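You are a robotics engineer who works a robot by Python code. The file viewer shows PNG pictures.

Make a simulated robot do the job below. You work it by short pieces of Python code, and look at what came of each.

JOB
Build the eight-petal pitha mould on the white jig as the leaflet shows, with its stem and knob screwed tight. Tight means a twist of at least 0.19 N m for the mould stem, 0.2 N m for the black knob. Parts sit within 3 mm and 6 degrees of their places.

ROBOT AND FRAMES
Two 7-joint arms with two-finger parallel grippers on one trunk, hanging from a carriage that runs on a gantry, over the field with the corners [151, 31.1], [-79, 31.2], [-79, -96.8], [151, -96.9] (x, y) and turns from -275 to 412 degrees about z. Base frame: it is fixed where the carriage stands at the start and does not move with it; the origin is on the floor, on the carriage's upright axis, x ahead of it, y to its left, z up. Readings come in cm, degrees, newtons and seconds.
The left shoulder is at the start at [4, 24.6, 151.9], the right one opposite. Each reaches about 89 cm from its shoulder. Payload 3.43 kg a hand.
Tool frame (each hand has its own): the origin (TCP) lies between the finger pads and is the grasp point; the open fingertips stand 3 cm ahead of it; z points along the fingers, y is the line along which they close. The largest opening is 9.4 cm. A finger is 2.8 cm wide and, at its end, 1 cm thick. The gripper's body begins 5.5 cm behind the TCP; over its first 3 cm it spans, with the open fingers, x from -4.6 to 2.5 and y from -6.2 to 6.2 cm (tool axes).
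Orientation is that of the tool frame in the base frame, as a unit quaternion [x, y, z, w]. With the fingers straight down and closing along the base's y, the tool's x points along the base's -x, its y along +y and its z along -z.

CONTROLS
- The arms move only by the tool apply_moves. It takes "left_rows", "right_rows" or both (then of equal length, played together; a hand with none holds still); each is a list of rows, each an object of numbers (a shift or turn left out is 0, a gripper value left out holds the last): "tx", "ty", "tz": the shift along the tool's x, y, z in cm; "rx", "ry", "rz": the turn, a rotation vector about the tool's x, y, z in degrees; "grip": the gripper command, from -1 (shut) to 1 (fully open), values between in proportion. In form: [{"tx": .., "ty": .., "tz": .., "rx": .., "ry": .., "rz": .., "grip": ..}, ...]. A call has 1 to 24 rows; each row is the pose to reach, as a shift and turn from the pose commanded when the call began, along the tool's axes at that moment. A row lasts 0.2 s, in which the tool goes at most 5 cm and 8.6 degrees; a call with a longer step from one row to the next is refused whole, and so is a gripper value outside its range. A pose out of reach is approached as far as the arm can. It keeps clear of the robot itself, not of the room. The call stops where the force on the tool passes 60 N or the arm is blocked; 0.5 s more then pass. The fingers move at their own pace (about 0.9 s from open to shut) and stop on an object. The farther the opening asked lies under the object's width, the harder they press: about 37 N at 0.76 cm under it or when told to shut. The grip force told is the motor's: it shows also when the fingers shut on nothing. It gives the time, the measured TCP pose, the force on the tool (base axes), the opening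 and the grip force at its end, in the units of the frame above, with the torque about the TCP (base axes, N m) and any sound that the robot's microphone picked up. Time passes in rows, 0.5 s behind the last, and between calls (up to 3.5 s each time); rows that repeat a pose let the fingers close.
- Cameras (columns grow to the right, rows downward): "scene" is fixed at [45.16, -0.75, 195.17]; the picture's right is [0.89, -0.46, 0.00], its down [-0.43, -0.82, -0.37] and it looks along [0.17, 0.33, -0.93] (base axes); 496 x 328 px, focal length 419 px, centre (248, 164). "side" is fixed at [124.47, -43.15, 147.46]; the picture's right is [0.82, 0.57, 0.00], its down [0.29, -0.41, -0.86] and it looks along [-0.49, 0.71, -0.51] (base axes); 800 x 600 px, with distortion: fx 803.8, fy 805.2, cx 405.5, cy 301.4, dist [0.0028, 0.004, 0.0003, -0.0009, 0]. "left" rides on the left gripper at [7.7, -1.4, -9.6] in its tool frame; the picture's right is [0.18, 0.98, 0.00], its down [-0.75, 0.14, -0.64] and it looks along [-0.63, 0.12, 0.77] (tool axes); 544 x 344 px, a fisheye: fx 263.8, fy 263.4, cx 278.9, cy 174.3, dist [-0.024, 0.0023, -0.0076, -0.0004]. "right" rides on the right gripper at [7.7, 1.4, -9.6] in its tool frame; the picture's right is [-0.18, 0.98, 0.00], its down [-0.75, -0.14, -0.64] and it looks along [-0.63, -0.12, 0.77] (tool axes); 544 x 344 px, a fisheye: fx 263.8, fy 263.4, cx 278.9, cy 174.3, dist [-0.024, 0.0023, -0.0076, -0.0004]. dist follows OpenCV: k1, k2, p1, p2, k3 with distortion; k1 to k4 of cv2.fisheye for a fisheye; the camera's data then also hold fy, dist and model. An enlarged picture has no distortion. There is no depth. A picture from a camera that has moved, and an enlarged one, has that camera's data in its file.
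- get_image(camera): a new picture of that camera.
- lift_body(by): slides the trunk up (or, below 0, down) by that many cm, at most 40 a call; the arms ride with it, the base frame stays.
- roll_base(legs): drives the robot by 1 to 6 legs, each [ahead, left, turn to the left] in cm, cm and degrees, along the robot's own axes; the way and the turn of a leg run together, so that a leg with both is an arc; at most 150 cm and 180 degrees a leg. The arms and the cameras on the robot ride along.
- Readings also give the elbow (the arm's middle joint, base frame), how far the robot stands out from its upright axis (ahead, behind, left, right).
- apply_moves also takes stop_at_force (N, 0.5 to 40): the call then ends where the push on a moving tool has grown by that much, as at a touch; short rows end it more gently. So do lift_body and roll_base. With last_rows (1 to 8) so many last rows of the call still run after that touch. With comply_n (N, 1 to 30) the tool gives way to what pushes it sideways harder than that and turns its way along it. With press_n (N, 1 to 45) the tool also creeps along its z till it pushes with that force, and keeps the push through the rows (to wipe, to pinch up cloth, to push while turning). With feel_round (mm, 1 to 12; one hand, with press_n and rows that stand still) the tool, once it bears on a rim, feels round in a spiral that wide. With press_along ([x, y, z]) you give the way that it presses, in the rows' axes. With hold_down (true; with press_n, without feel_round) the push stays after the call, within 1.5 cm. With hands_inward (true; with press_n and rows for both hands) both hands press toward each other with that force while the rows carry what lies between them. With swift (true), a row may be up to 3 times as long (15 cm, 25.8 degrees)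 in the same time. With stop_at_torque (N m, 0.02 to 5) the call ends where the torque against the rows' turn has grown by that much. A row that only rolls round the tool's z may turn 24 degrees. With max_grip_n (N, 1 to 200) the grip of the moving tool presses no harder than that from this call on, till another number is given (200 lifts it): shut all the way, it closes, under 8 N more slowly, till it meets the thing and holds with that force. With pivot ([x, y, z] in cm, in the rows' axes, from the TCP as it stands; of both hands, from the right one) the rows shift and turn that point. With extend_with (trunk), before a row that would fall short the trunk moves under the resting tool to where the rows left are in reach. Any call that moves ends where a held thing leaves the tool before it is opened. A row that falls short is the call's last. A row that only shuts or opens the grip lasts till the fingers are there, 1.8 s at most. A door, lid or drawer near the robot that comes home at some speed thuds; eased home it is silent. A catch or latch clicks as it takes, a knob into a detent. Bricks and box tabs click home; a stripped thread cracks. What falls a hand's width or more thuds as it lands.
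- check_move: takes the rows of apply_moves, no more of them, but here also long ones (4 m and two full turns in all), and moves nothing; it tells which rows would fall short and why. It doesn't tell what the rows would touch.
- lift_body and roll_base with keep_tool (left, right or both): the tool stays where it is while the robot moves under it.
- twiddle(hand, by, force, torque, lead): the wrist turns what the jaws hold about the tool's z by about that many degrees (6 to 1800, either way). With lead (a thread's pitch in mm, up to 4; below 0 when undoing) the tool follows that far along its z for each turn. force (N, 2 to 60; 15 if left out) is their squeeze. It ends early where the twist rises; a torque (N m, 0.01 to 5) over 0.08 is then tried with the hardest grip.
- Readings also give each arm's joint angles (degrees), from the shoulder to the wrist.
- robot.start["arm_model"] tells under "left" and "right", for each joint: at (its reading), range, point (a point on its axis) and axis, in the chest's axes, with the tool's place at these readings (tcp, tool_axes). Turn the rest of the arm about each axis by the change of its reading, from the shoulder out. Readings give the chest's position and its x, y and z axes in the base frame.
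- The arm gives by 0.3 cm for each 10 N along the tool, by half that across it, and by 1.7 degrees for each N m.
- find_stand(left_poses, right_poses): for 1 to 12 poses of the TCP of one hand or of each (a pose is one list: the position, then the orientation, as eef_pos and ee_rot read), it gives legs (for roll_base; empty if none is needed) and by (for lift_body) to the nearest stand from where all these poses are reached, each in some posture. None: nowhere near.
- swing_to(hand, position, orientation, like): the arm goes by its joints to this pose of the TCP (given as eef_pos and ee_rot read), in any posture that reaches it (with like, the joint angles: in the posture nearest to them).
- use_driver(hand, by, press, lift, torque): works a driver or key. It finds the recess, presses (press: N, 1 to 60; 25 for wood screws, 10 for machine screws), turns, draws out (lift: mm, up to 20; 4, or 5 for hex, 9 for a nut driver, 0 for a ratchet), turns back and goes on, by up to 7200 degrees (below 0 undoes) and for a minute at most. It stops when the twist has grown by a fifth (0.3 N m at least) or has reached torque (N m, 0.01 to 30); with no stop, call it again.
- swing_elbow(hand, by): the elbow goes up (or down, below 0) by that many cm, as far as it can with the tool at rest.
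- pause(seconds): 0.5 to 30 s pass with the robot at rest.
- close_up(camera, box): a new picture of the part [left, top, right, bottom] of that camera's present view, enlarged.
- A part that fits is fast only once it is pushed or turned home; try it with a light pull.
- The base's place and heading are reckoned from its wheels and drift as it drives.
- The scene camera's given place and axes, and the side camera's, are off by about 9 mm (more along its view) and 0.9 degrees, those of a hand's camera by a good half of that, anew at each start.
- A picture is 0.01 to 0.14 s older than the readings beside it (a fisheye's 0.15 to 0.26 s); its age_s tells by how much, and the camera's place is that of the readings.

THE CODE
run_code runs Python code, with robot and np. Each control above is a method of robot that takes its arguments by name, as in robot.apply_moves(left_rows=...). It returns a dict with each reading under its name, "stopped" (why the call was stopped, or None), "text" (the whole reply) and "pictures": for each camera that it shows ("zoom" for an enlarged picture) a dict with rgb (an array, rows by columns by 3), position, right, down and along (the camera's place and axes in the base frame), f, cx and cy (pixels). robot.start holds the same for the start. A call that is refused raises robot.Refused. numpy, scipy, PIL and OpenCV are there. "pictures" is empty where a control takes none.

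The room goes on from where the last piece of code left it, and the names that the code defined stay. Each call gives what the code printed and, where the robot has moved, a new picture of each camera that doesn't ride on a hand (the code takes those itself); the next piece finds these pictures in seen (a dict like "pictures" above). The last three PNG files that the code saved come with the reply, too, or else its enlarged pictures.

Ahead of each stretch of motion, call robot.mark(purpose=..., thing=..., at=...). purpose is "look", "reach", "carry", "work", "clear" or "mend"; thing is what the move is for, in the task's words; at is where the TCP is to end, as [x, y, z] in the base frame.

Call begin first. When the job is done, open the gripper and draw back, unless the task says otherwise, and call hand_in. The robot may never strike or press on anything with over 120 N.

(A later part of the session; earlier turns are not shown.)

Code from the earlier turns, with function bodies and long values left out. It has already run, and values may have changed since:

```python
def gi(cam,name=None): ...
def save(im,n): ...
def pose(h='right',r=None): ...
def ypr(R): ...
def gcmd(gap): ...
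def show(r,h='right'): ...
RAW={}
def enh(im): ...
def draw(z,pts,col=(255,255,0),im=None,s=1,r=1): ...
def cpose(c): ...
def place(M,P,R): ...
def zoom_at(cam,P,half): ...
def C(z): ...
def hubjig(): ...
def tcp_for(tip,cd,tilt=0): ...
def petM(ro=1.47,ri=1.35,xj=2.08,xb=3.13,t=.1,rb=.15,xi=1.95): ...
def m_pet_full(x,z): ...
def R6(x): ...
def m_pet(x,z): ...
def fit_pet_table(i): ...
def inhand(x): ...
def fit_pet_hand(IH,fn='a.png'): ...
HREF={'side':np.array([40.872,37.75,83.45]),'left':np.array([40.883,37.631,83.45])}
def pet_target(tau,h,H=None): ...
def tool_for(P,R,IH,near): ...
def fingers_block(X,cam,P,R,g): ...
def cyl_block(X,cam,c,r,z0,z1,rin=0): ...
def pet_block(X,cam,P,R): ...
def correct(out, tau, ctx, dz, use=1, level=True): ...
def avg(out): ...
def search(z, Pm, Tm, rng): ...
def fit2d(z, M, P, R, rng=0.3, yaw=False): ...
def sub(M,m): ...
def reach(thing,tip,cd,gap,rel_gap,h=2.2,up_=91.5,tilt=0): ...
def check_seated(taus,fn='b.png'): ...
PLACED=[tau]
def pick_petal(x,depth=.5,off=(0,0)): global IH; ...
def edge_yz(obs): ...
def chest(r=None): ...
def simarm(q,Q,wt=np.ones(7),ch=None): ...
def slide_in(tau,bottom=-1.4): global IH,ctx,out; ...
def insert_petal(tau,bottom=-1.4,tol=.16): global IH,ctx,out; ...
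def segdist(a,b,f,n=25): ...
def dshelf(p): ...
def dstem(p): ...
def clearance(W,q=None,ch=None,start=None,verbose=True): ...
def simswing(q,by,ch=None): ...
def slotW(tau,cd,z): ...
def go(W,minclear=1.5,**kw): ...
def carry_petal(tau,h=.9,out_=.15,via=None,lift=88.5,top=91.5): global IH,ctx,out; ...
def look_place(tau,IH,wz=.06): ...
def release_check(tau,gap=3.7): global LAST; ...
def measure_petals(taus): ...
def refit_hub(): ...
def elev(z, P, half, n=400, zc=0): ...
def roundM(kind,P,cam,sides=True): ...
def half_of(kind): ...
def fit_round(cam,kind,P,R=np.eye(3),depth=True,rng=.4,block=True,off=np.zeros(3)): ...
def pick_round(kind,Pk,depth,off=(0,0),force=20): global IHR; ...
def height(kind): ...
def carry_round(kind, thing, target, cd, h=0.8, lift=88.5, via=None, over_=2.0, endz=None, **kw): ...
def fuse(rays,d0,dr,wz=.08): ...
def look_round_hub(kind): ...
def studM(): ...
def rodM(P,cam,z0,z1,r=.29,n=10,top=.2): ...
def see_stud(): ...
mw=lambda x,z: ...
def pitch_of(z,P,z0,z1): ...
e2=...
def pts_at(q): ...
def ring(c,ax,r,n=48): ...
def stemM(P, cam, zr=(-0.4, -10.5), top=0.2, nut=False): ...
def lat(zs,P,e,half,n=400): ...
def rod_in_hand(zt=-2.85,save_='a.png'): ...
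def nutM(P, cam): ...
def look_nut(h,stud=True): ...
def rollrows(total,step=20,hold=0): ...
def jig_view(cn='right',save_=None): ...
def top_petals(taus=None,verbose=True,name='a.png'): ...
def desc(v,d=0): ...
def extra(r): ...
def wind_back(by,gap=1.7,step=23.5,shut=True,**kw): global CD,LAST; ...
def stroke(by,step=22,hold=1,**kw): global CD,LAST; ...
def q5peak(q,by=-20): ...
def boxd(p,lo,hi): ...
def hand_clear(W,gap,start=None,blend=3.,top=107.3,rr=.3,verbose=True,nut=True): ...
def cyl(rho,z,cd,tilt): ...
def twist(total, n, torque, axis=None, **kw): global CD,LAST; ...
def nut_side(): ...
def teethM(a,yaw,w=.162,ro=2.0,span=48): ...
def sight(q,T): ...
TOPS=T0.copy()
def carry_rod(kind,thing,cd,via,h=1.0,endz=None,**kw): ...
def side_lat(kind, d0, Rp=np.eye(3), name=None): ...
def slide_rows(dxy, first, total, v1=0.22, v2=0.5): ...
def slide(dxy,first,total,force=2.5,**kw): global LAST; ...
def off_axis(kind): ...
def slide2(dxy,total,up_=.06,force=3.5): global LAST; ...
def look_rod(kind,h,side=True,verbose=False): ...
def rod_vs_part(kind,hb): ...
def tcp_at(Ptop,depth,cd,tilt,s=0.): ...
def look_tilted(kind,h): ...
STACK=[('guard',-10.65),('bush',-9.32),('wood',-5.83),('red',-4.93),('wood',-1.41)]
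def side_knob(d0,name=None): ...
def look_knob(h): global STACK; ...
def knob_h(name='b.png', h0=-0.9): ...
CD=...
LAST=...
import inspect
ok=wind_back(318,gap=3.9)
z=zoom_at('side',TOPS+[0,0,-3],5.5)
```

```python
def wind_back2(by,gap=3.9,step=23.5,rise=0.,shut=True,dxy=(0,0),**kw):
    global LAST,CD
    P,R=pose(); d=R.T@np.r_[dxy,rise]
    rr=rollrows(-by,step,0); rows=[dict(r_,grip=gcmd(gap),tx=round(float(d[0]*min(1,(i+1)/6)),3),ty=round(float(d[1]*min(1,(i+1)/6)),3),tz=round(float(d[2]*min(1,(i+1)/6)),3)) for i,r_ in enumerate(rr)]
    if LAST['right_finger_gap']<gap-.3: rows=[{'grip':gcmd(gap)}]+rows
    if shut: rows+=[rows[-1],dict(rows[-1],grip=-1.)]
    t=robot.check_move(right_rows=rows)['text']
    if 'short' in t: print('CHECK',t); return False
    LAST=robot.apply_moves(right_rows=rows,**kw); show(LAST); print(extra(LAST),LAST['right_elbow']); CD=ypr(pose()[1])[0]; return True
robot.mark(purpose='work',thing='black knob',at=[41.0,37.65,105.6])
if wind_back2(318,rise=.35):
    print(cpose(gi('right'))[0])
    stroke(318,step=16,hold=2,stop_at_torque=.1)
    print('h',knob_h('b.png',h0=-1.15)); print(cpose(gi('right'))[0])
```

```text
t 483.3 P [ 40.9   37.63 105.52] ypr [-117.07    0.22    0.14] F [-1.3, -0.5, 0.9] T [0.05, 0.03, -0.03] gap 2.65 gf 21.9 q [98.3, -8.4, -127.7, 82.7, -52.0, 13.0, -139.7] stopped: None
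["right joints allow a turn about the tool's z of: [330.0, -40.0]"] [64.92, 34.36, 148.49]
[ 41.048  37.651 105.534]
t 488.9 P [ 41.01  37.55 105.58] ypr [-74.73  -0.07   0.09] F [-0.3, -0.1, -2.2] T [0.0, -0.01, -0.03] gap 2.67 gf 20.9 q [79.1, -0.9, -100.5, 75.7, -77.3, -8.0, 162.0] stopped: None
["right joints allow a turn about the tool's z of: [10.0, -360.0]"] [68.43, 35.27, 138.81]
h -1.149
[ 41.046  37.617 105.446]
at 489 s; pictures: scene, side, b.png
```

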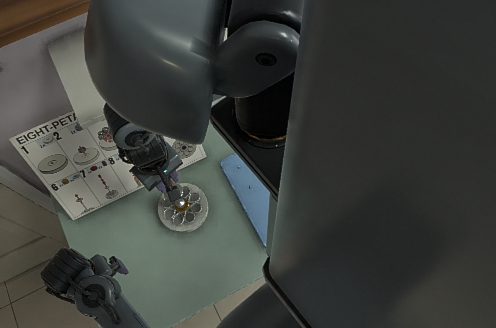

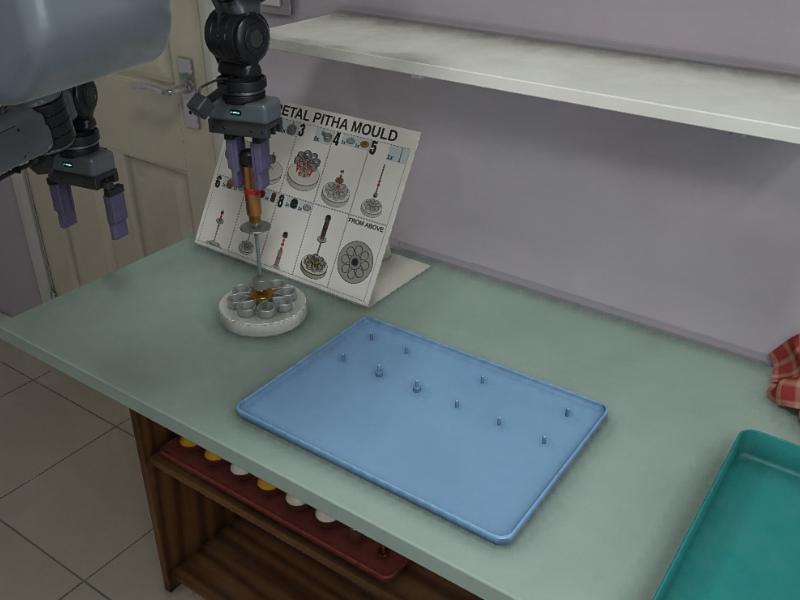

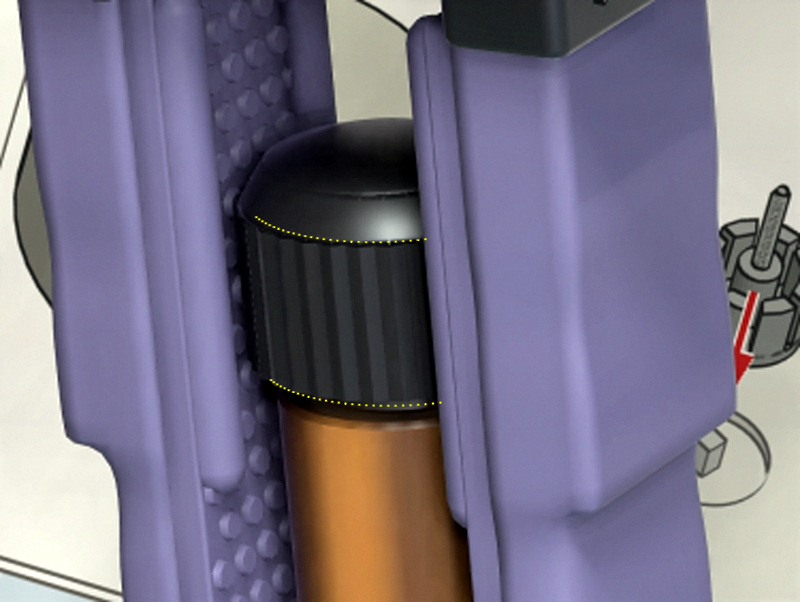

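```python
robot.mark(purpose='work',thing='black knob',at=[41.0,37.65,105.5])
if wind_back2(318,rise=.1):
    print(cpose(gi('right'))[0])
    rows=[{'rz':float(a)} for a in np.r_[np.cumsum([5,10,14,15,15,15,15]),89+np.cumsum([13.4]*17)]]
    print(len(rows),rows[-1],robot.check_move(right_rows=rows)['text'])
    LAST=robot.apply_moves(right_rows=rows,press_n=3,stop_at_torque=.1); show(LAST); print(extra(LAST)); CD=ypr(pose()[1])[0]
    print('h',knob_h('b.png',h0=-1.19)); print(cpose(gi('right'))[0])
```

```text
t 494.9 P [ 40.86  37.81 105.73] ypr [-117.07    0.29   -0.18] F [-0.3, -0.1, 2.3] T [-0.03, 0.0, -0.01] gap 2.59 gf 19.5 q [98.6, -8.5, -128.3, 82.8, -51.1, 13.2, -139.4] stopped: None
["right joints allow a turn about the tool's z of: [330.0, -50.0]"] [64.59, 34.62, 148.87]
[ 40.897  37.811 105.685]
24 {'rz': 316.80000000000007} every row is in reach
t 500.3 P [ 40.9   37.59 105.51] ypr [-73.99   0.02   0.16] F [0.6, 0.2, 2.6] T [0.09, -0.03, 0.0] gap 2.59 gf 20.0 q [72.2, -0.3, -89.8, 73.2, -85.0, -17.1, 157.3] stopped: None
["right joints allow a turn about the tool's z of: [10.0, -360.0]"]
h -1.239
[ 40.858  37.766 105.625]
at 500 s; pictures: scene, side, b.png
```

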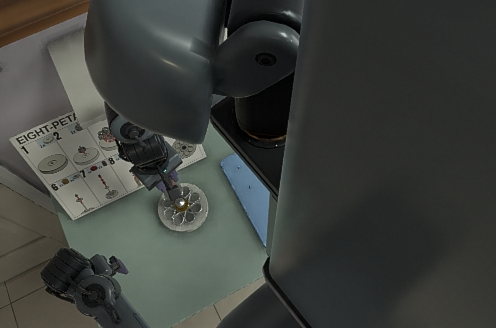

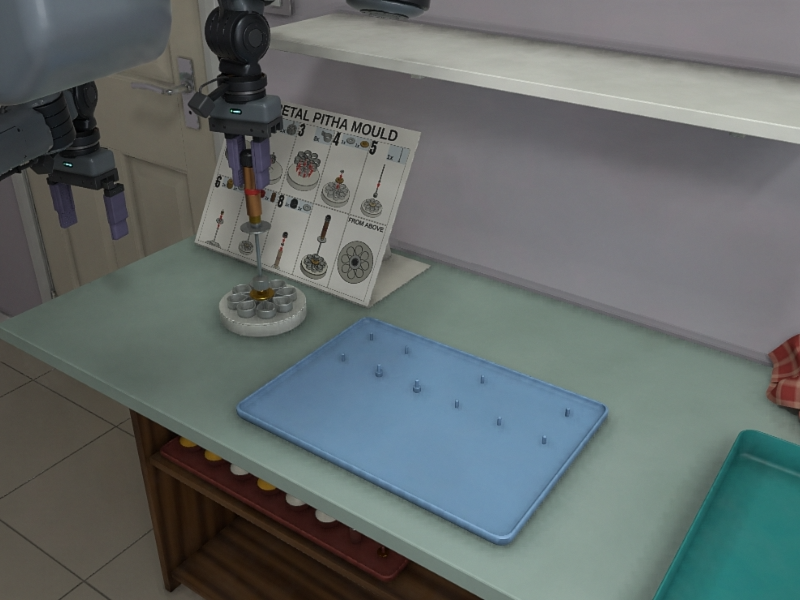

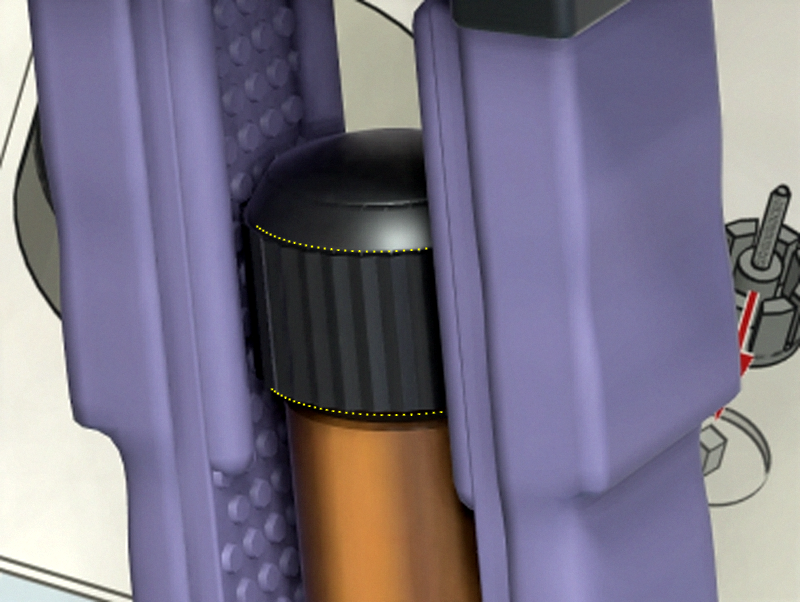

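```python
RAW['side']=gi('side')
z=zoom_at('side',TOPS+[0,0,-1.2],2.0); im=np.clip((z['rgb']/255.)**.55*255,0,255).astype('uint8'); save(im,'a.png')
RAW['right']=gi('right')
z=zoom_at('right',np.array([40.9,37.75,105.9]),2.6); im=np.clip((z['rgb']/255.)**.55*255,0,255).astype('uint8'); save(im,'b.png')
print(LAST['text'])
```

```text
clock: 500.3
left_eef_pos: [17.29, 25.44, 96.37]
left_ee_rot: [0.77, -0.638, -0.001, 0.0]
left_contact_force: [0.1, 0.2, -0.2]
left_wrist_torque: [0.02, 0.04, -0.02]
left_finger_gap: 9.38
left_gripper_force: 0.0
left_joint angles: [-9.6, 0.7, 7.2, 109.9, 10.3, -100.6, -17.1]
left_elbow: [29.59, -8.66, 111.67]
right_eef_pos: [40.9, 37.59, 105.51]
right_ee_rot: [0.799, -0.602, 0.001, -0.001]
right_contact_force: [0.6, 0.2, 2.6]
right_wrist_torque: [0.09, -0.03, 0.0]
right_finger_gap: 2.59
right_gripper_force: 20.0
right_joint angles: [72.2, -0.3, -89.8, 73.2, -85.0, -17.1, 157.3]
right_elbow: [68.99, 34.41, 135.54]
right joints allow a turn about the tool's z of: [10.0, -360.0]
trunk travel left (down, up): [-61.0, 17.1]
robot x, y, heading: [54.7, -5.22, 100.9]
stands out: [52.8, 9.4, 37.3, 30.4]
chest position: [54.77, -5.2, 145.79]
chest axes: [[-0.1855, 0.9826, 0.0001], [-0.9826, -0.1855, -0.0001], [-0.0001, -0.0002, 1.0]]
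at 500 s; pictures: a.png, b.png
```

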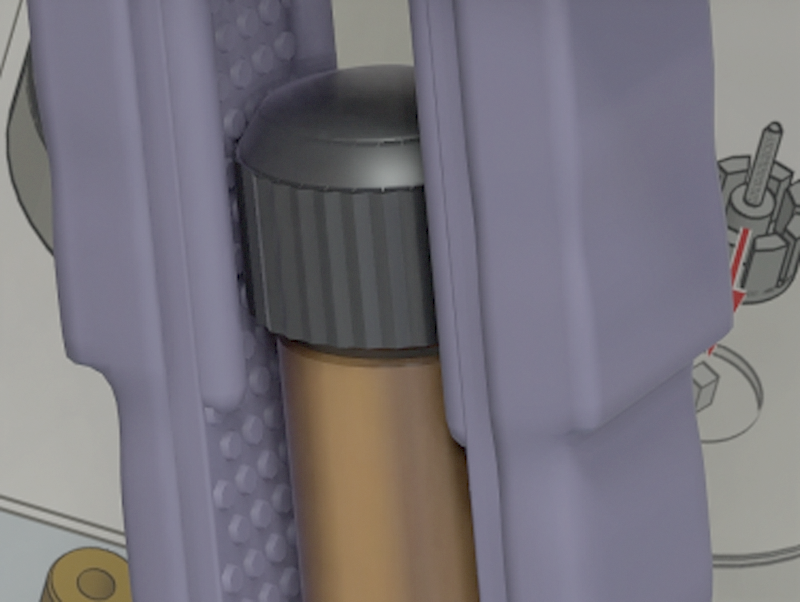

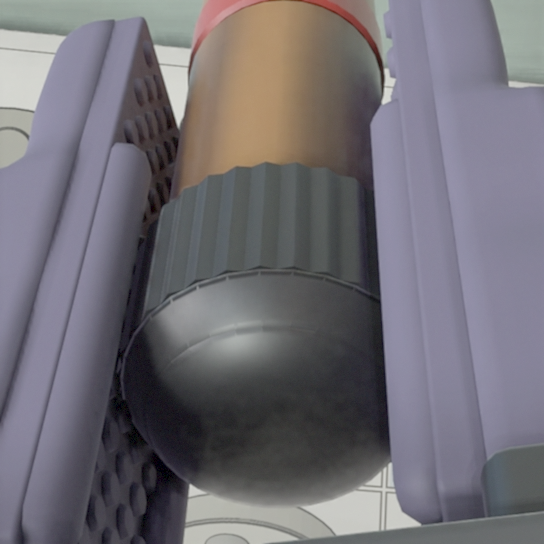

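```python
robot.mark(purpose='work',thing='black knob',at=[41.0,37.7,105.5])
if wind_back2(318,rise=0.,dxy=(.1,.05)):
    print(cpose(gi('right'))[0])
    rows=[{'rz':float(a)} for a in np.cumsum([4,7]+[9]*22)]
    print(len(rows),rows[-1],robot.check_move(right_rows=rows)['text'])
    y0=ypr(pose()[1])[0]
    LAST=robot.apply_moves(right_rows=rows,press_n=3,stop_at_torque=.1); show(LAST); print(extra(LAST)); CD=ypr(pose()[1])[0]; print('turned',(y0-CD)%360)
    print('h',knob_h('b.png',h0=-1.25)); print(cpose(gi('right'))[0])
```

```text
t 505.8 P [ 40.99  37.54 105.59] ypr [-115.58    0.41    0.01] F [0.9, 1.1, -0.2] T [0.01, -0.01, -0.02] gap 2.57 gf 17.6 q [98.1, -8.7, -128.5, 82.3, -51.2, 13.2, -140.9] stopped: None
["right joints allow a turn about the tool's z of: [330.0, -40.0]"] [64.51, 34.52, 148.93]
[ 41.19   37.729 105.443]
24 {'rz': 209.0} every row is in reach
t 509.6 P [ 41.    37.58 105.57] ypr [-201.2     0.2     0.15] F [-0.5, -0.5, 1.1] T [0.03, 0.0, -0.05] gap 2.56 gf 21.7 q [87.2, -2.8, -112.5, 78.6, -67.3, 1.5, -65.8] stopped: stopped in row 11 (right hand): the torque grew by the amount asked; the commanded pose is now the measured one
["right joints allow a turn about the tool's z of: [240.0, -130.0]", 'stopped in row 11 (right hand): the torque grew by the amount asked; the commanded pose is now the measured one']
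turned 85.62767394662706
h -1.228
[ 41.112  37.773 105.513]
at 510 s; pictures: scene, side, b.png
```

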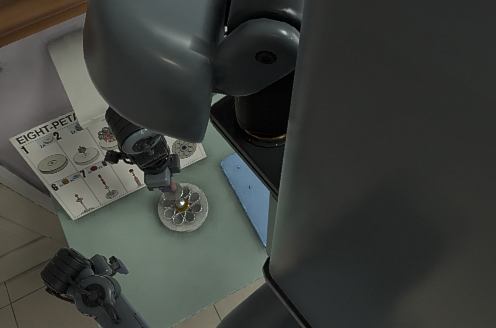

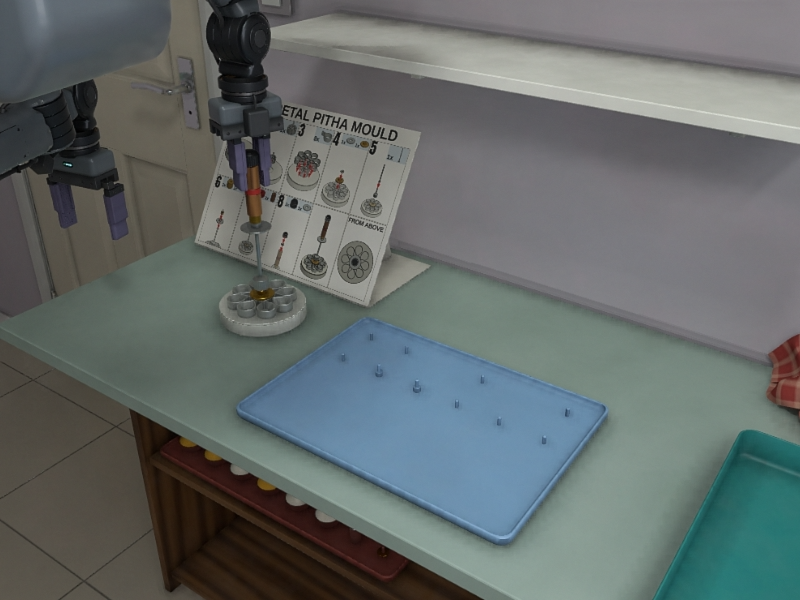

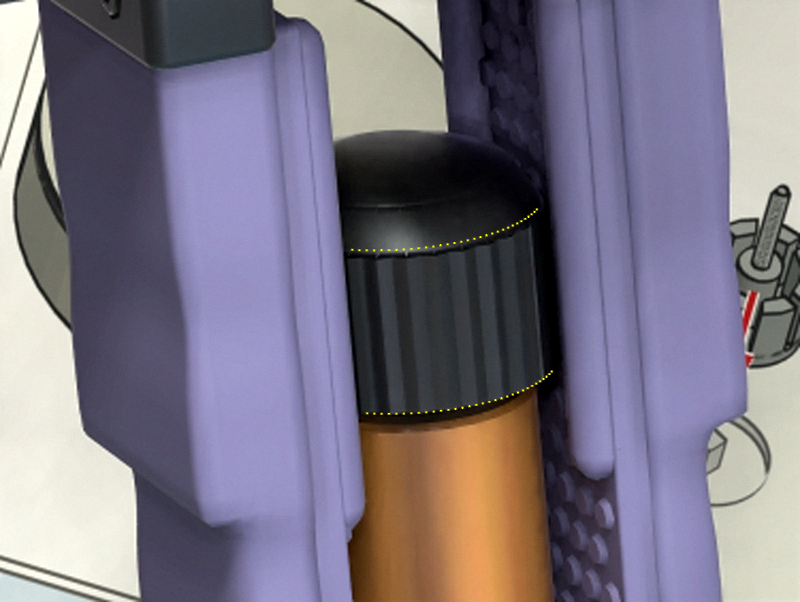

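```python
r=robot.pause(seconds=0.6); print(r['right_wrist_torque'],r['right_contact_force'],r.get('right_mean force'),r['right_finger_gap'])
LAST=r
_=measure_petals(PLACED)
```

```text
[-0.01, -0.01, -0.01] [-0.5, -0.6, 0.1] [0.07, -0.37, -0.01] 2.56
slot -81 ring off (inward, lateral) [0.14 0.18] yaw 0.1 score 1.52
slot 9 ring off (inward, lateral) [0.17 0.05] yaw 0.5 score 1.6
slot 99 ring off (inward, lateral) [-0.    0.09] yaw 0.5 score 1.93
slot 189 ring off (inward, lateral) [0.04 0.28] yaw -1.3 score 1.88
slot -36 ring off (inward, lateral) [0.12 0.1 ] yaw -3.1 score 0.44
slot 54 ring off (inward, lateral) [0.06 0.03] yaw 1.7 score 1.79
slot 234 ring off (inward, lateral) [0.14 0.12] yaw 1.1 score 1.71
slot 144 ring off (inward, lateral) [0.09 0.13] yaw -1.4 score 1.15
at 510 s; pictures: scene, side, b.png
```

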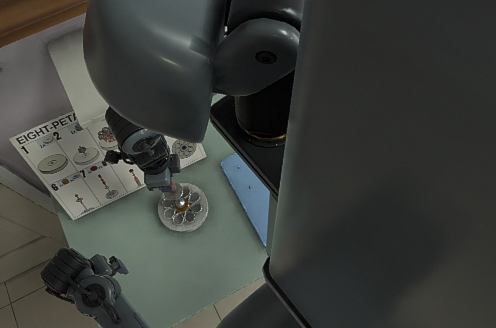

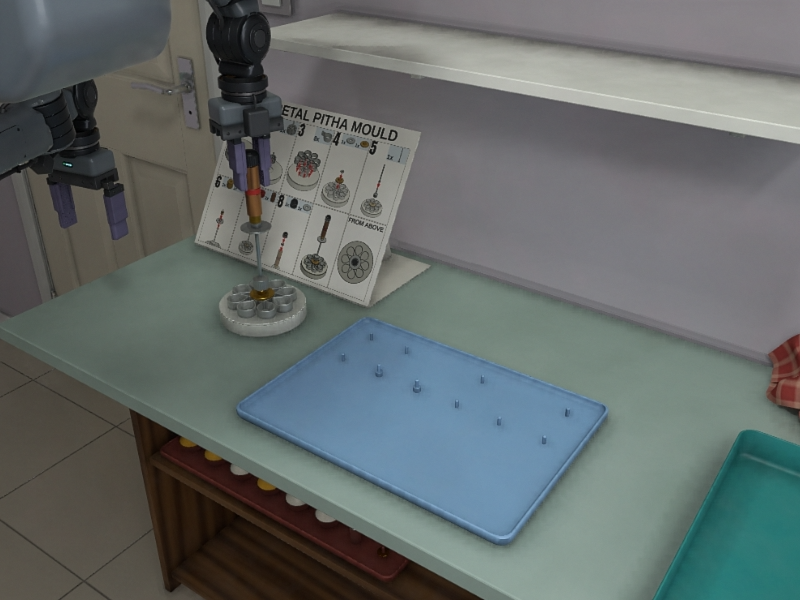

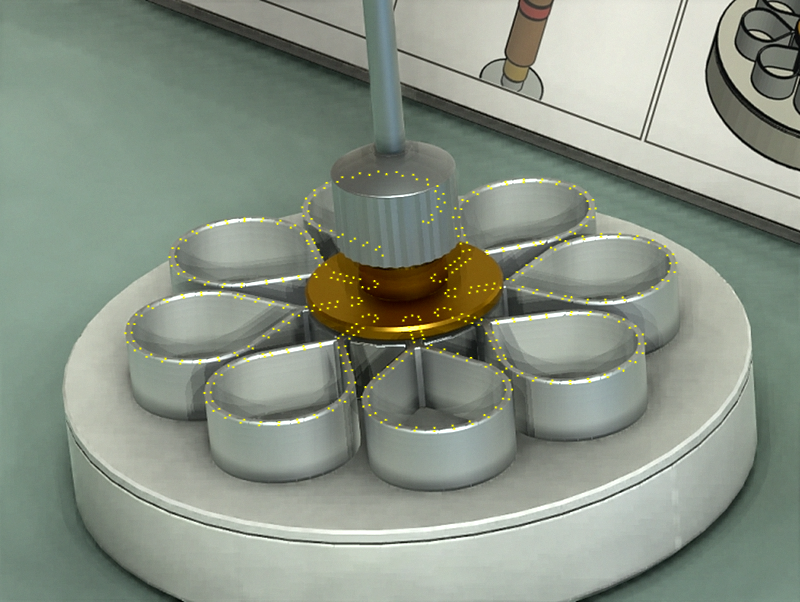

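```python
robot.mark(purpose='work',thing='black knob',at=[41.0,37.6,105.55])
twist(42,24,.26)
print(LAST['text'])
```

```text
t 516.7 P [ 41.02  37.56 105.56] ypr [-234.67    0.2     0.11] F [-0.3, -0.2, -0.2] T [-0.03, -0.01, -0.04] gap 2.56 gf 21.9 q [83.1, -1.5, -106.7, 77.4, -72.2, -3.3, -35.2] stopped: stopped in row 21 (right hand): the torque grew by the amount asked; the commanded pose is now the measured one
["right joints allow a turn about the tool's z of: [210.0, -160.0]", 'stopped in row 21 (right hand): the torque grew by the amount asked; the commanded pose is now the measured one']
turned 33.6
clock: 516.7
left_eef_pos: [17.29, 25.42, 96.37]
left_ee_rot: [0.77, -0.638, -0.001, 0.0]
left_contact_force: [0.2, 0.8, 0.0]
left_wrist_torque: [0.0, 0.0, 0.03]
left_finger_gap: 9.38
left_gripper_force: 0.1
left_joint angles: [-9.6, 0.6, 7.3, 109.7, 10.2, -100.4, -17.1]
left_elbow: [29.59, -8.4, 112.3]
right_eef_pos: [41.02, 37.56, 105.56]
right_ee_rot: [0.459, 0.888, 0.0, -0.002]
right_contact_force: [-0.3, -0.2, -0.2]
right_wrist_torque: [-0.03, -0.01, -0.04]
right_finger_gap: 2.56
right_gripper_force: 21.9
right_joint angles: [83.1, -1.5, -106.7, 77.4, -72.2, -3.3, -35.2]
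right_elbow: [68.29, 35.74, 141.35]
right joints allow a turn about the tool's z of: [210.0, -160.0]
trunk travel left (down, up): [-61.3, 16.8]
robot x, y, heading: [54.7, -5.22, 100.9]
stands out: [54.7, 9.4, 37.3, 30.8]
chest position: [54.58, -5.1, 145.87]
chest axes: [[-0.1854, 0.9827, 0.0], [-0.9827, -0.1854, 0.0], [0.0, 0.0, 1.0]]
stopped in row 21 (right hand): the torque grew by the amount asked; the commanded pose is now the measured one
at 517 s; pictures: scene, side
```

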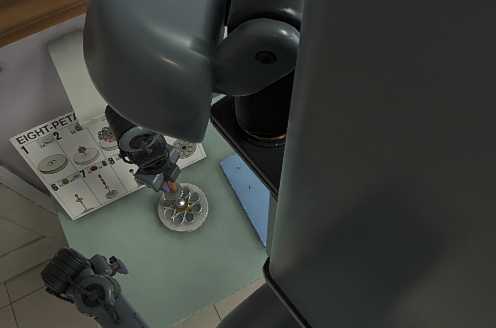

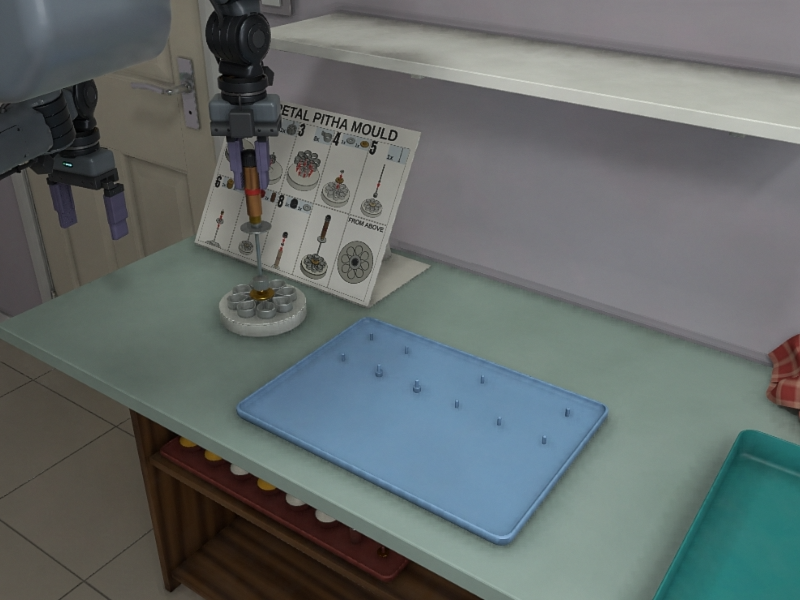

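```python
_=measure_petals(PLACED)
z=zoom_at('side',TOPS+[0,0,-2.5],5.); im=np.clip((z['rgb']/255.)**.7*255,0,255).astype('uint8'); save(im,'a.png')
print(knob_h('c.png',h0=-1.25))
Pc,Rc=cpose(gi('right')); print(Pc,ypr(Rc), 'cam', Pc+Rc@[8.3,1.5,-10.3])
```

```text
slot -81 ring off (inward, lateral) [0.14 0.2 ] yaw -0.1 score 1.5
slot 9 ring off (inward, lateral) [0.18 0.06] yaw 0.7 score 1.5
slot 99 ring off (inward, lateral) [0.01 0.11] yaw 1.0 score 1.94
slot 189 ring off (inward, lateral) [0.01 0.28] yaw -2.2 score 1.83
slot -36 ring off (inward, lateral) [0.13 0.11] yaw -1.4 score 0.44
slot 54 ring off (inward, lateral) [0.08 0.04] yaw 4.4 score 1.76
slot 234 ring off (inward, lateral) [0.15 0.13] yaw 1.3 score 1.7
slot 144 ring off (inward, lateral) [0.1  0.15] yaw -1.4 score 1.07
-1.289
[ 41.127  37.85  105.415] [-234.707    0.26    -0.027] cam [ 37.579  45.45  115.753]
at 517 s; pictures: b.png, a.png, c.png
```

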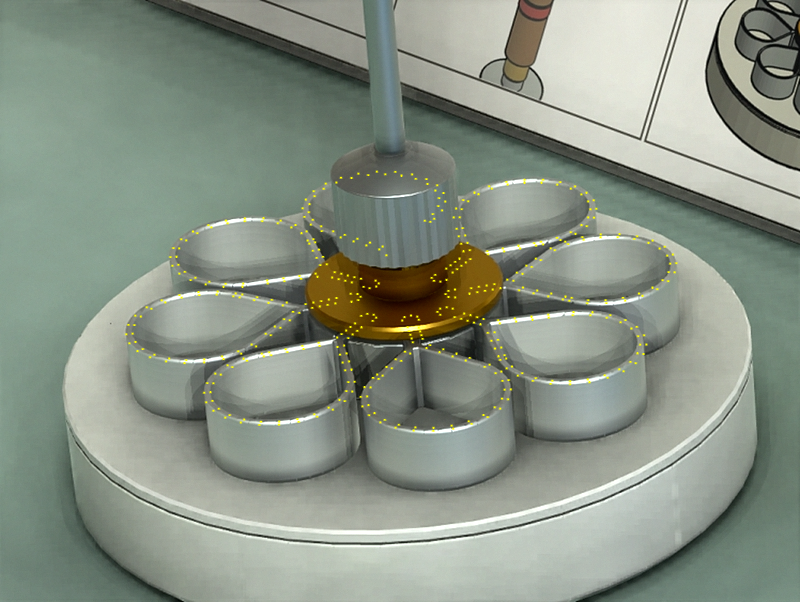

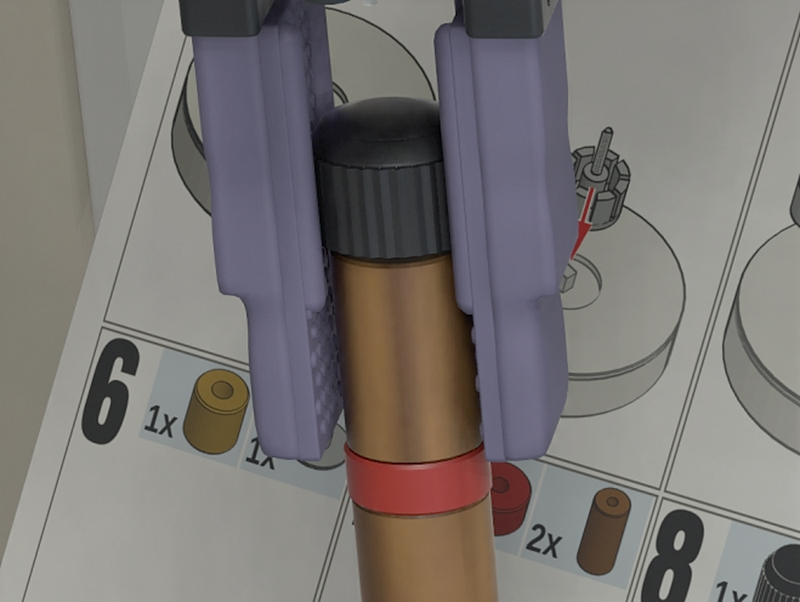

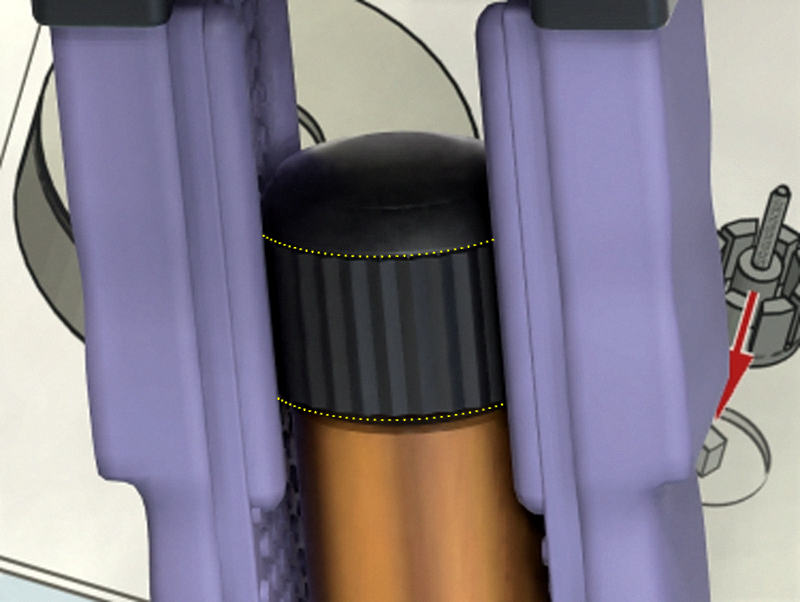

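```python
o=top_petals()
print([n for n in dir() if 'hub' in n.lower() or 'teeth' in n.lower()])
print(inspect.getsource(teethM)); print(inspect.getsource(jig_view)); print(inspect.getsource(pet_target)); print(PLACED)
```

```text
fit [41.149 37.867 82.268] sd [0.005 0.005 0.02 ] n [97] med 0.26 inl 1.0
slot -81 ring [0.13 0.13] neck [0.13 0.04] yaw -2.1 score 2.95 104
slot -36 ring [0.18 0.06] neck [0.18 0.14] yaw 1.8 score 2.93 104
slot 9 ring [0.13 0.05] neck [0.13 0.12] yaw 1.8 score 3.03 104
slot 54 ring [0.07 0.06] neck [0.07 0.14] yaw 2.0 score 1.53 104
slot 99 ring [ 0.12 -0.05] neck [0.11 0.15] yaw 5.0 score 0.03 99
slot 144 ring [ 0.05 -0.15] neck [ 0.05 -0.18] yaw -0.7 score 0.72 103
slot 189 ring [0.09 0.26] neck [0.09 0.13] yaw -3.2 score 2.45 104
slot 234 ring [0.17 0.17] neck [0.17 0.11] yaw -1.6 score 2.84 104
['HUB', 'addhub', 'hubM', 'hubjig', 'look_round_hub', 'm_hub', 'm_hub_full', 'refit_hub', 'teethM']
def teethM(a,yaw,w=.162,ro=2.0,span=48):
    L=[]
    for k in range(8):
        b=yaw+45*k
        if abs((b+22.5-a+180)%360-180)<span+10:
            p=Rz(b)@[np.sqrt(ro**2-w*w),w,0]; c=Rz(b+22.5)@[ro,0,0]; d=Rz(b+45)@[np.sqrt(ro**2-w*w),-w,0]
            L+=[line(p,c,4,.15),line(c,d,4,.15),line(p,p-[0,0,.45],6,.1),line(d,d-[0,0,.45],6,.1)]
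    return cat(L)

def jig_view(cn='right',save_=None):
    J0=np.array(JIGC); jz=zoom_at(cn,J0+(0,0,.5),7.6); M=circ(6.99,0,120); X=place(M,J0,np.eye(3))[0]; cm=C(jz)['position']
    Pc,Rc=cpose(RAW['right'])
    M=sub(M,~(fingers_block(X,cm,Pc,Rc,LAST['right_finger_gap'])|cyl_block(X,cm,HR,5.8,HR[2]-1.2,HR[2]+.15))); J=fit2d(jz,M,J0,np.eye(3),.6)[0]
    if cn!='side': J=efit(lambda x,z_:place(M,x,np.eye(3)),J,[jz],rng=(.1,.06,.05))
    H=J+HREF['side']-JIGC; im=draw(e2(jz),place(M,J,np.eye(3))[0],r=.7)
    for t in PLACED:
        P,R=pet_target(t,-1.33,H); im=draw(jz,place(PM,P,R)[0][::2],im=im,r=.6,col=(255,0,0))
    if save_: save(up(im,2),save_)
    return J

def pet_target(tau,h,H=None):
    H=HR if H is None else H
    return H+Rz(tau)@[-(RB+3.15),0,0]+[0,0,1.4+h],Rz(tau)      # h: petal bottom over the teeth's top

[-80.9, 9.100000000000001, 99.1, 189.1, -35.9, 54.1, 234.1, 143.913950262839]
at 517 s; pictures: a.png
```

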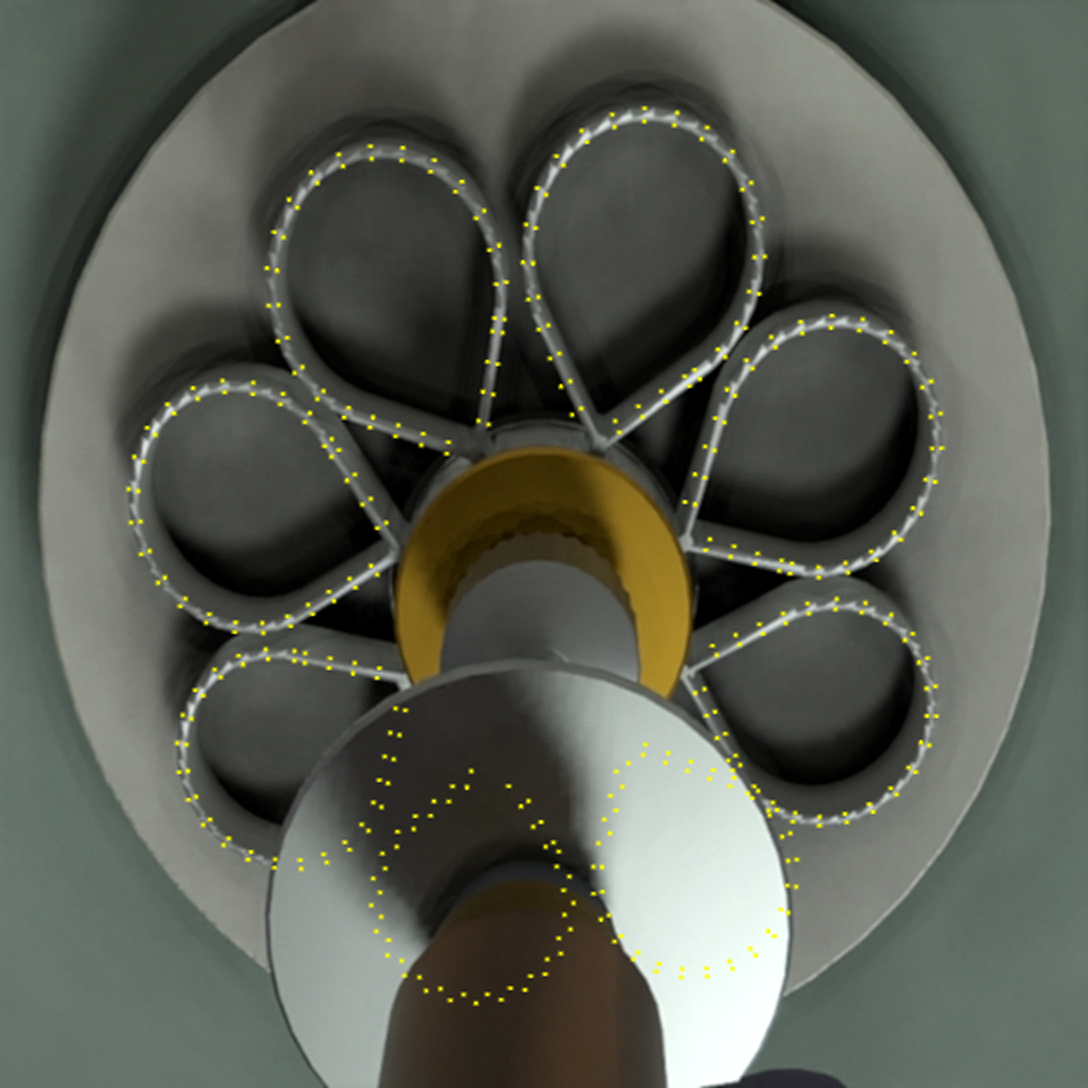

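```python
robot.mark(purpose='work',thing='black knob',at=[41.0,37.6,105.55])
twist(4.5,6,.34)
print([l for l in LAST['text'].split('\n') if 'right' in l or 'sound' in l or 'heard' in l])
o=top_petals(taus=[-80.9,-35.9,9.1,54.1,189.1,234.1])
```

```text
t 518.4 P [ 41.    37.51 105.56] ypr [-238.15    0.31   -0.09] F [0.1, 0.3, -0.3] T [0.0, -0.01, 0.34] gap 2.56 gf 21.6 q [82.7, -1.4, -106.1, 77.4, -72.7, -3.9, -31.9] stopped: None
["right joints allow a turn about the tool's z of: [210.0, -170.0]"]
turned 3.5
['right_eef_pos: [41.0, 37.51, 105.56]', 'right_ee_rot: [0.486, 0.874, 0.002, -0.002]', 'right_contact_force: [0.1, 0.3, -0.3]', 'right_wrist_torque: [0.0, -0.01, 0.34]', 'right_finger_gap: 2.56', 'right_gripper_force: 21.6', 'right_joint angles: [82.7, -1.4, -106.1, 77.4, -72.7, -3.9, -31.9]', 'right_elbow: [68.21, 35.44, 140.85]', "right joints allow a turn about the tool's z of: [210.0, -170.0]"]
fit [41.085 37.714 82.345] sd [0.004 0.005 0.019] n [98] med 0.24 inl 0.99
slot -81 ring [0.13 0.22] neck [0.13 0.06] yaw -3.9 score 3.04 104
slot -36 ring [0.19 0.16] neck [0.19 0.04] yaw -2.7 score 2.25 104
slot 9 ring [0.14 0.14] neck [0.14 0.17] yaw 0.8 score 2.98 104
slot 54 ring [0.08 0.14] neck [0.07 0.21] yaw 1.6 score 1.31 104
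slot 189 ring [0.1  0.34] neck [0.09 0.09] yaw -6.2 score 2.39 104
slot 234 ring [0.17 0.26] neck [0.17 0.08] yaw -4.3 score 2.77 104
at 518 s; pictures: scene, side, a.png
```

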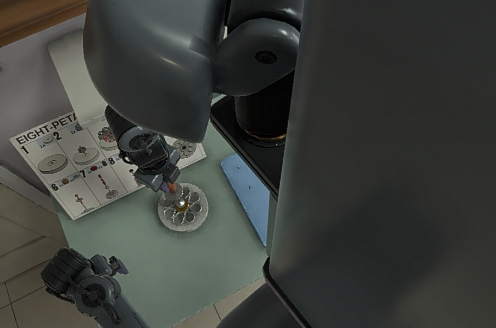

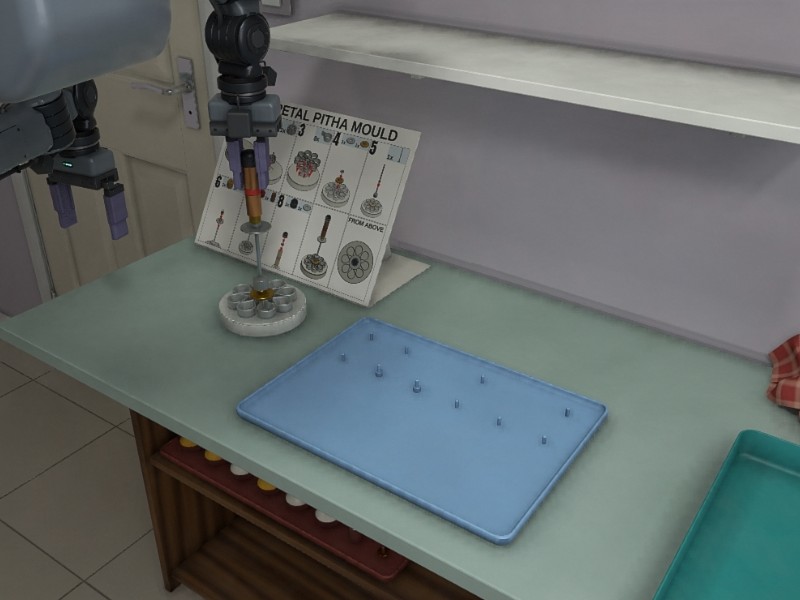

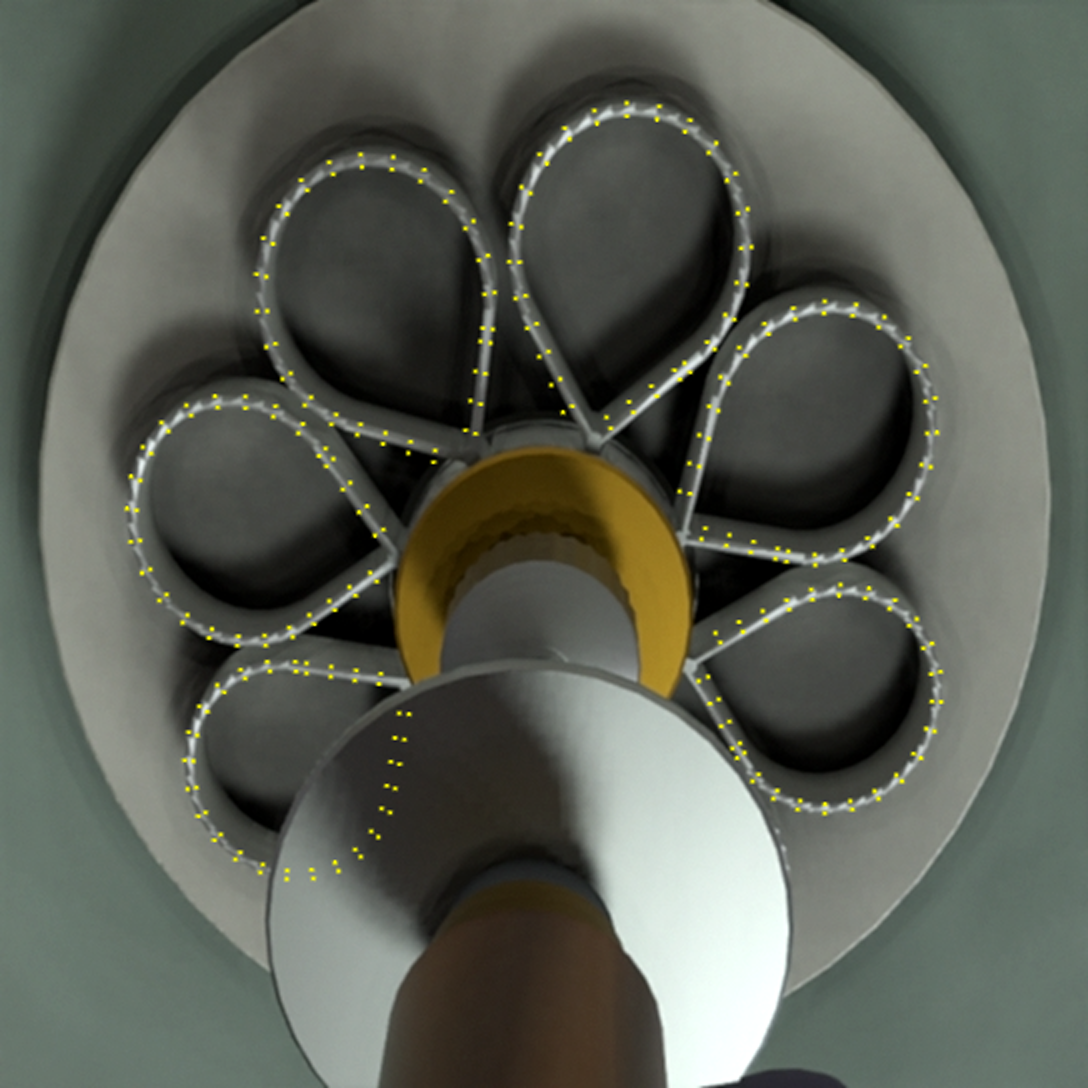

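```python
def hub_yaw(name='c.png',ys=np.arange(44,60.1,.5)):
    RAW['side']=gi('side'); H=np.array(HREF['side']); z=zoom_at('side',H,3.); cs=C(z)['position']; a=np.degrees(np.arctan2(*(cs-H)[1::-1])); out=[]
    for y in ys:
        M=teethM(a,y); X,T=place(M,H,np.eye(3)); sh,sc=search(z,X,T,.03); out.append((round(float(sc),2),float(y)))
    b=max(out); print(out); print('best',b)
    save(draw(e2(z),place(teethM(a,b[1]),H,np.eye(3))[0],r=.8),name); return b
hub_yaw()
```

```text
[(1.69, 44.0), (1.81, 44.5), (1.98, 45.0), (2.11, 45.5), (2.31, 46.0), (2.05, 46.5), (1.76, 47.0), (1.78, 47.5), (1.53, 48.0), (1.38, 48.5), (1.33, 49.0), (1.37, 49.5), (1.36, 50.0), (1.42, 50.5), (1.53, 51.0), (1.67, 51.5), (1.51, 52.0), (1.2, 52.5), (0.9, 53.0), (1.08, 53.5), (1.11, 54.0), (1.18, 54.5), (1.33, 55.0), (1.28, 55.5), (0.99, 56.0), (0.87, 56.5), (0.86, 57.0), (0.71, 57.5), (0.8, 58.0), (0.69, 58.5), (0.63, 59.0), (0.55, 59.5), (0.55, 60.0)]
best (2.31, 46.0)
at 518 s; pictures: c.png
```

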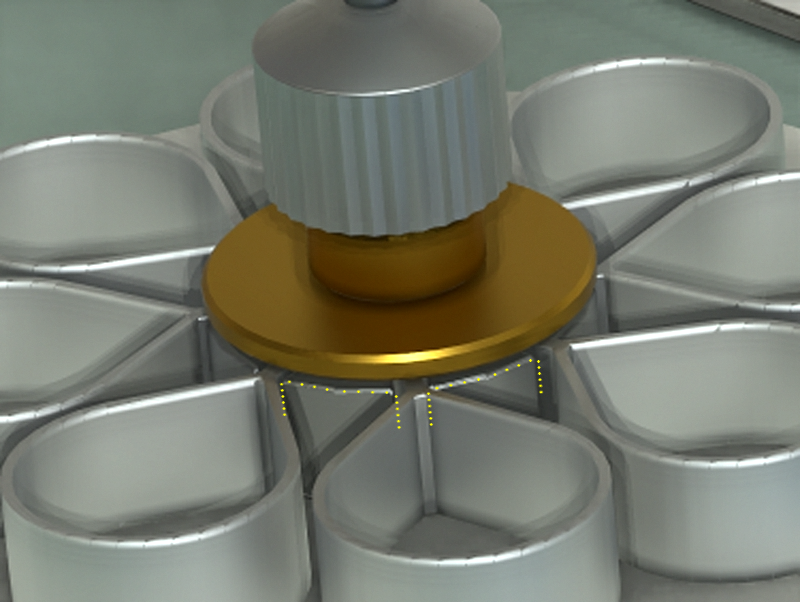

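```python
robot.mark(purpose='work',thing='pitha mould on the jig',at=[41.0,37.55,105.55])
def twist_h(total,n,torque,hold=2):
    global LAST,CD
    rows=[{'rz':round(float(a),3)} for a in np.linspace(0,total,n+1)[1:]]; rows+=[rows[-1]]*hold
    y0=ypr(pose()[1])[0]; LAST=robot.apply_moves(right_rows=rows,stop_at_torque=torque); show(LAST); print(extra(LAST)); y1=ypr(pose()[1])[0]; print('turned',round(y0-y1,1)); CD+=y1-y0
twist_h(-10.3,8,.47)
hub_yaw(ys=np.arange(48,62.1,.5))
o=top_petals(taus=[-80.9,-35.9,9.1,54.1,189.1,234.1])
_=measure_petals(PLACED)
```

```text
t 520.5 P [ 41.01  37.54 105.56] ypr [-228.77    0.41   -0.07] F [0.2, -0.6, 0.8] T [-0.02, 0.0, -0.03] gap 2.56 gf 22.3 q [83.7, -1.6, -107.5, 77.7, -71.5, -2.8, -40.6] stopped: None
["right joints allow a turn about the tool's z of: [220.0, -160.0]"]
turned -9.4
[(1.11, 48.0), (1.11, 48.5), (1.11, 49.0), (1.19, 49.5), (0.94, 50.0), (1.36, 50.5), (1.69, 51.0), (1.64, 51.5), (1.66, 52.0), (1.7, 52.5), (1.66, 53.0), (1.25, 53.5), (1.31, 54.0), (1.34, 54.5), (1.53, 55.0), (1.29, 55.5), (1.41, 56.0), (1.46, 56.5), (1.53, 57.0), (1.33, 57.5), (1.34, 58.0), (1.25, 58.5), (1.22, 59.0), (1.08, 59.5), (1.09, 60.0), (1.16, 60.5), (1.26, 61.0), (1.32, 61.5), (1.22, 62.0)]
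best (1.7, 52.5)
fit [41.164 37.855 82.348] sd [0.005 0.005 0.02 ] n [99] med 0.25 inl 1.0
slot -81 ring [0.14 0.06] neck [ 0.13 -0.01] yaw -1.7 score 3.4 104
slot -36 ring [ 0.15 -0.  ] neck [ 0.15 -0.04] yaw -0.9 score 2.89 104
slot 9 ring [ 0.13 -0.02] neck [ 0.13 -0.03] yaw -0.2 score 2.95 104
slot 54 ring [ 0.09 -0.01] neck [ 0.09 -0.04] yaw -0.8 score 1.79 104
slot 189 ring [0.12 0.15] neck [0.11 0.  ] yaw -3.7 score 2.2 104
slot 234 ring [0.13 0.07] neck [0.13 0.  ] yaw -1.7 score 3.38 104
slot -81 ring off (inward, lateral) [0.15 0.1 ] yaw -0.9 score 1.47
slot 9 ring off (inward, lateral) [ 0.16 -0.02] yaw -1.3 score 1.97
slot 99 ring off (inward, lateral) [0.03 0.01] yaw -1.6 score 2.0
slot 189 ring off (inward, lateral) [0.07 0.18] yaw -3.7 score 2.13
slot -36 ring off (inward, lateral) [0.09 0.02] yaw -3.9 score 0.53
slot 54 ring off (inward, lateral) [ 0.09 -0.04] yaw 2.1 score 1.76
slot 234 ring off (inward, lateral) [0.11 0.01] yaw -0.5 score 1.71
slot 144 ring off (inward, lateral) [0.13 0.04] yaw -2.0 score 1.22
at 521 s; pictures: scene, side, c.png, a.png, b.png
```

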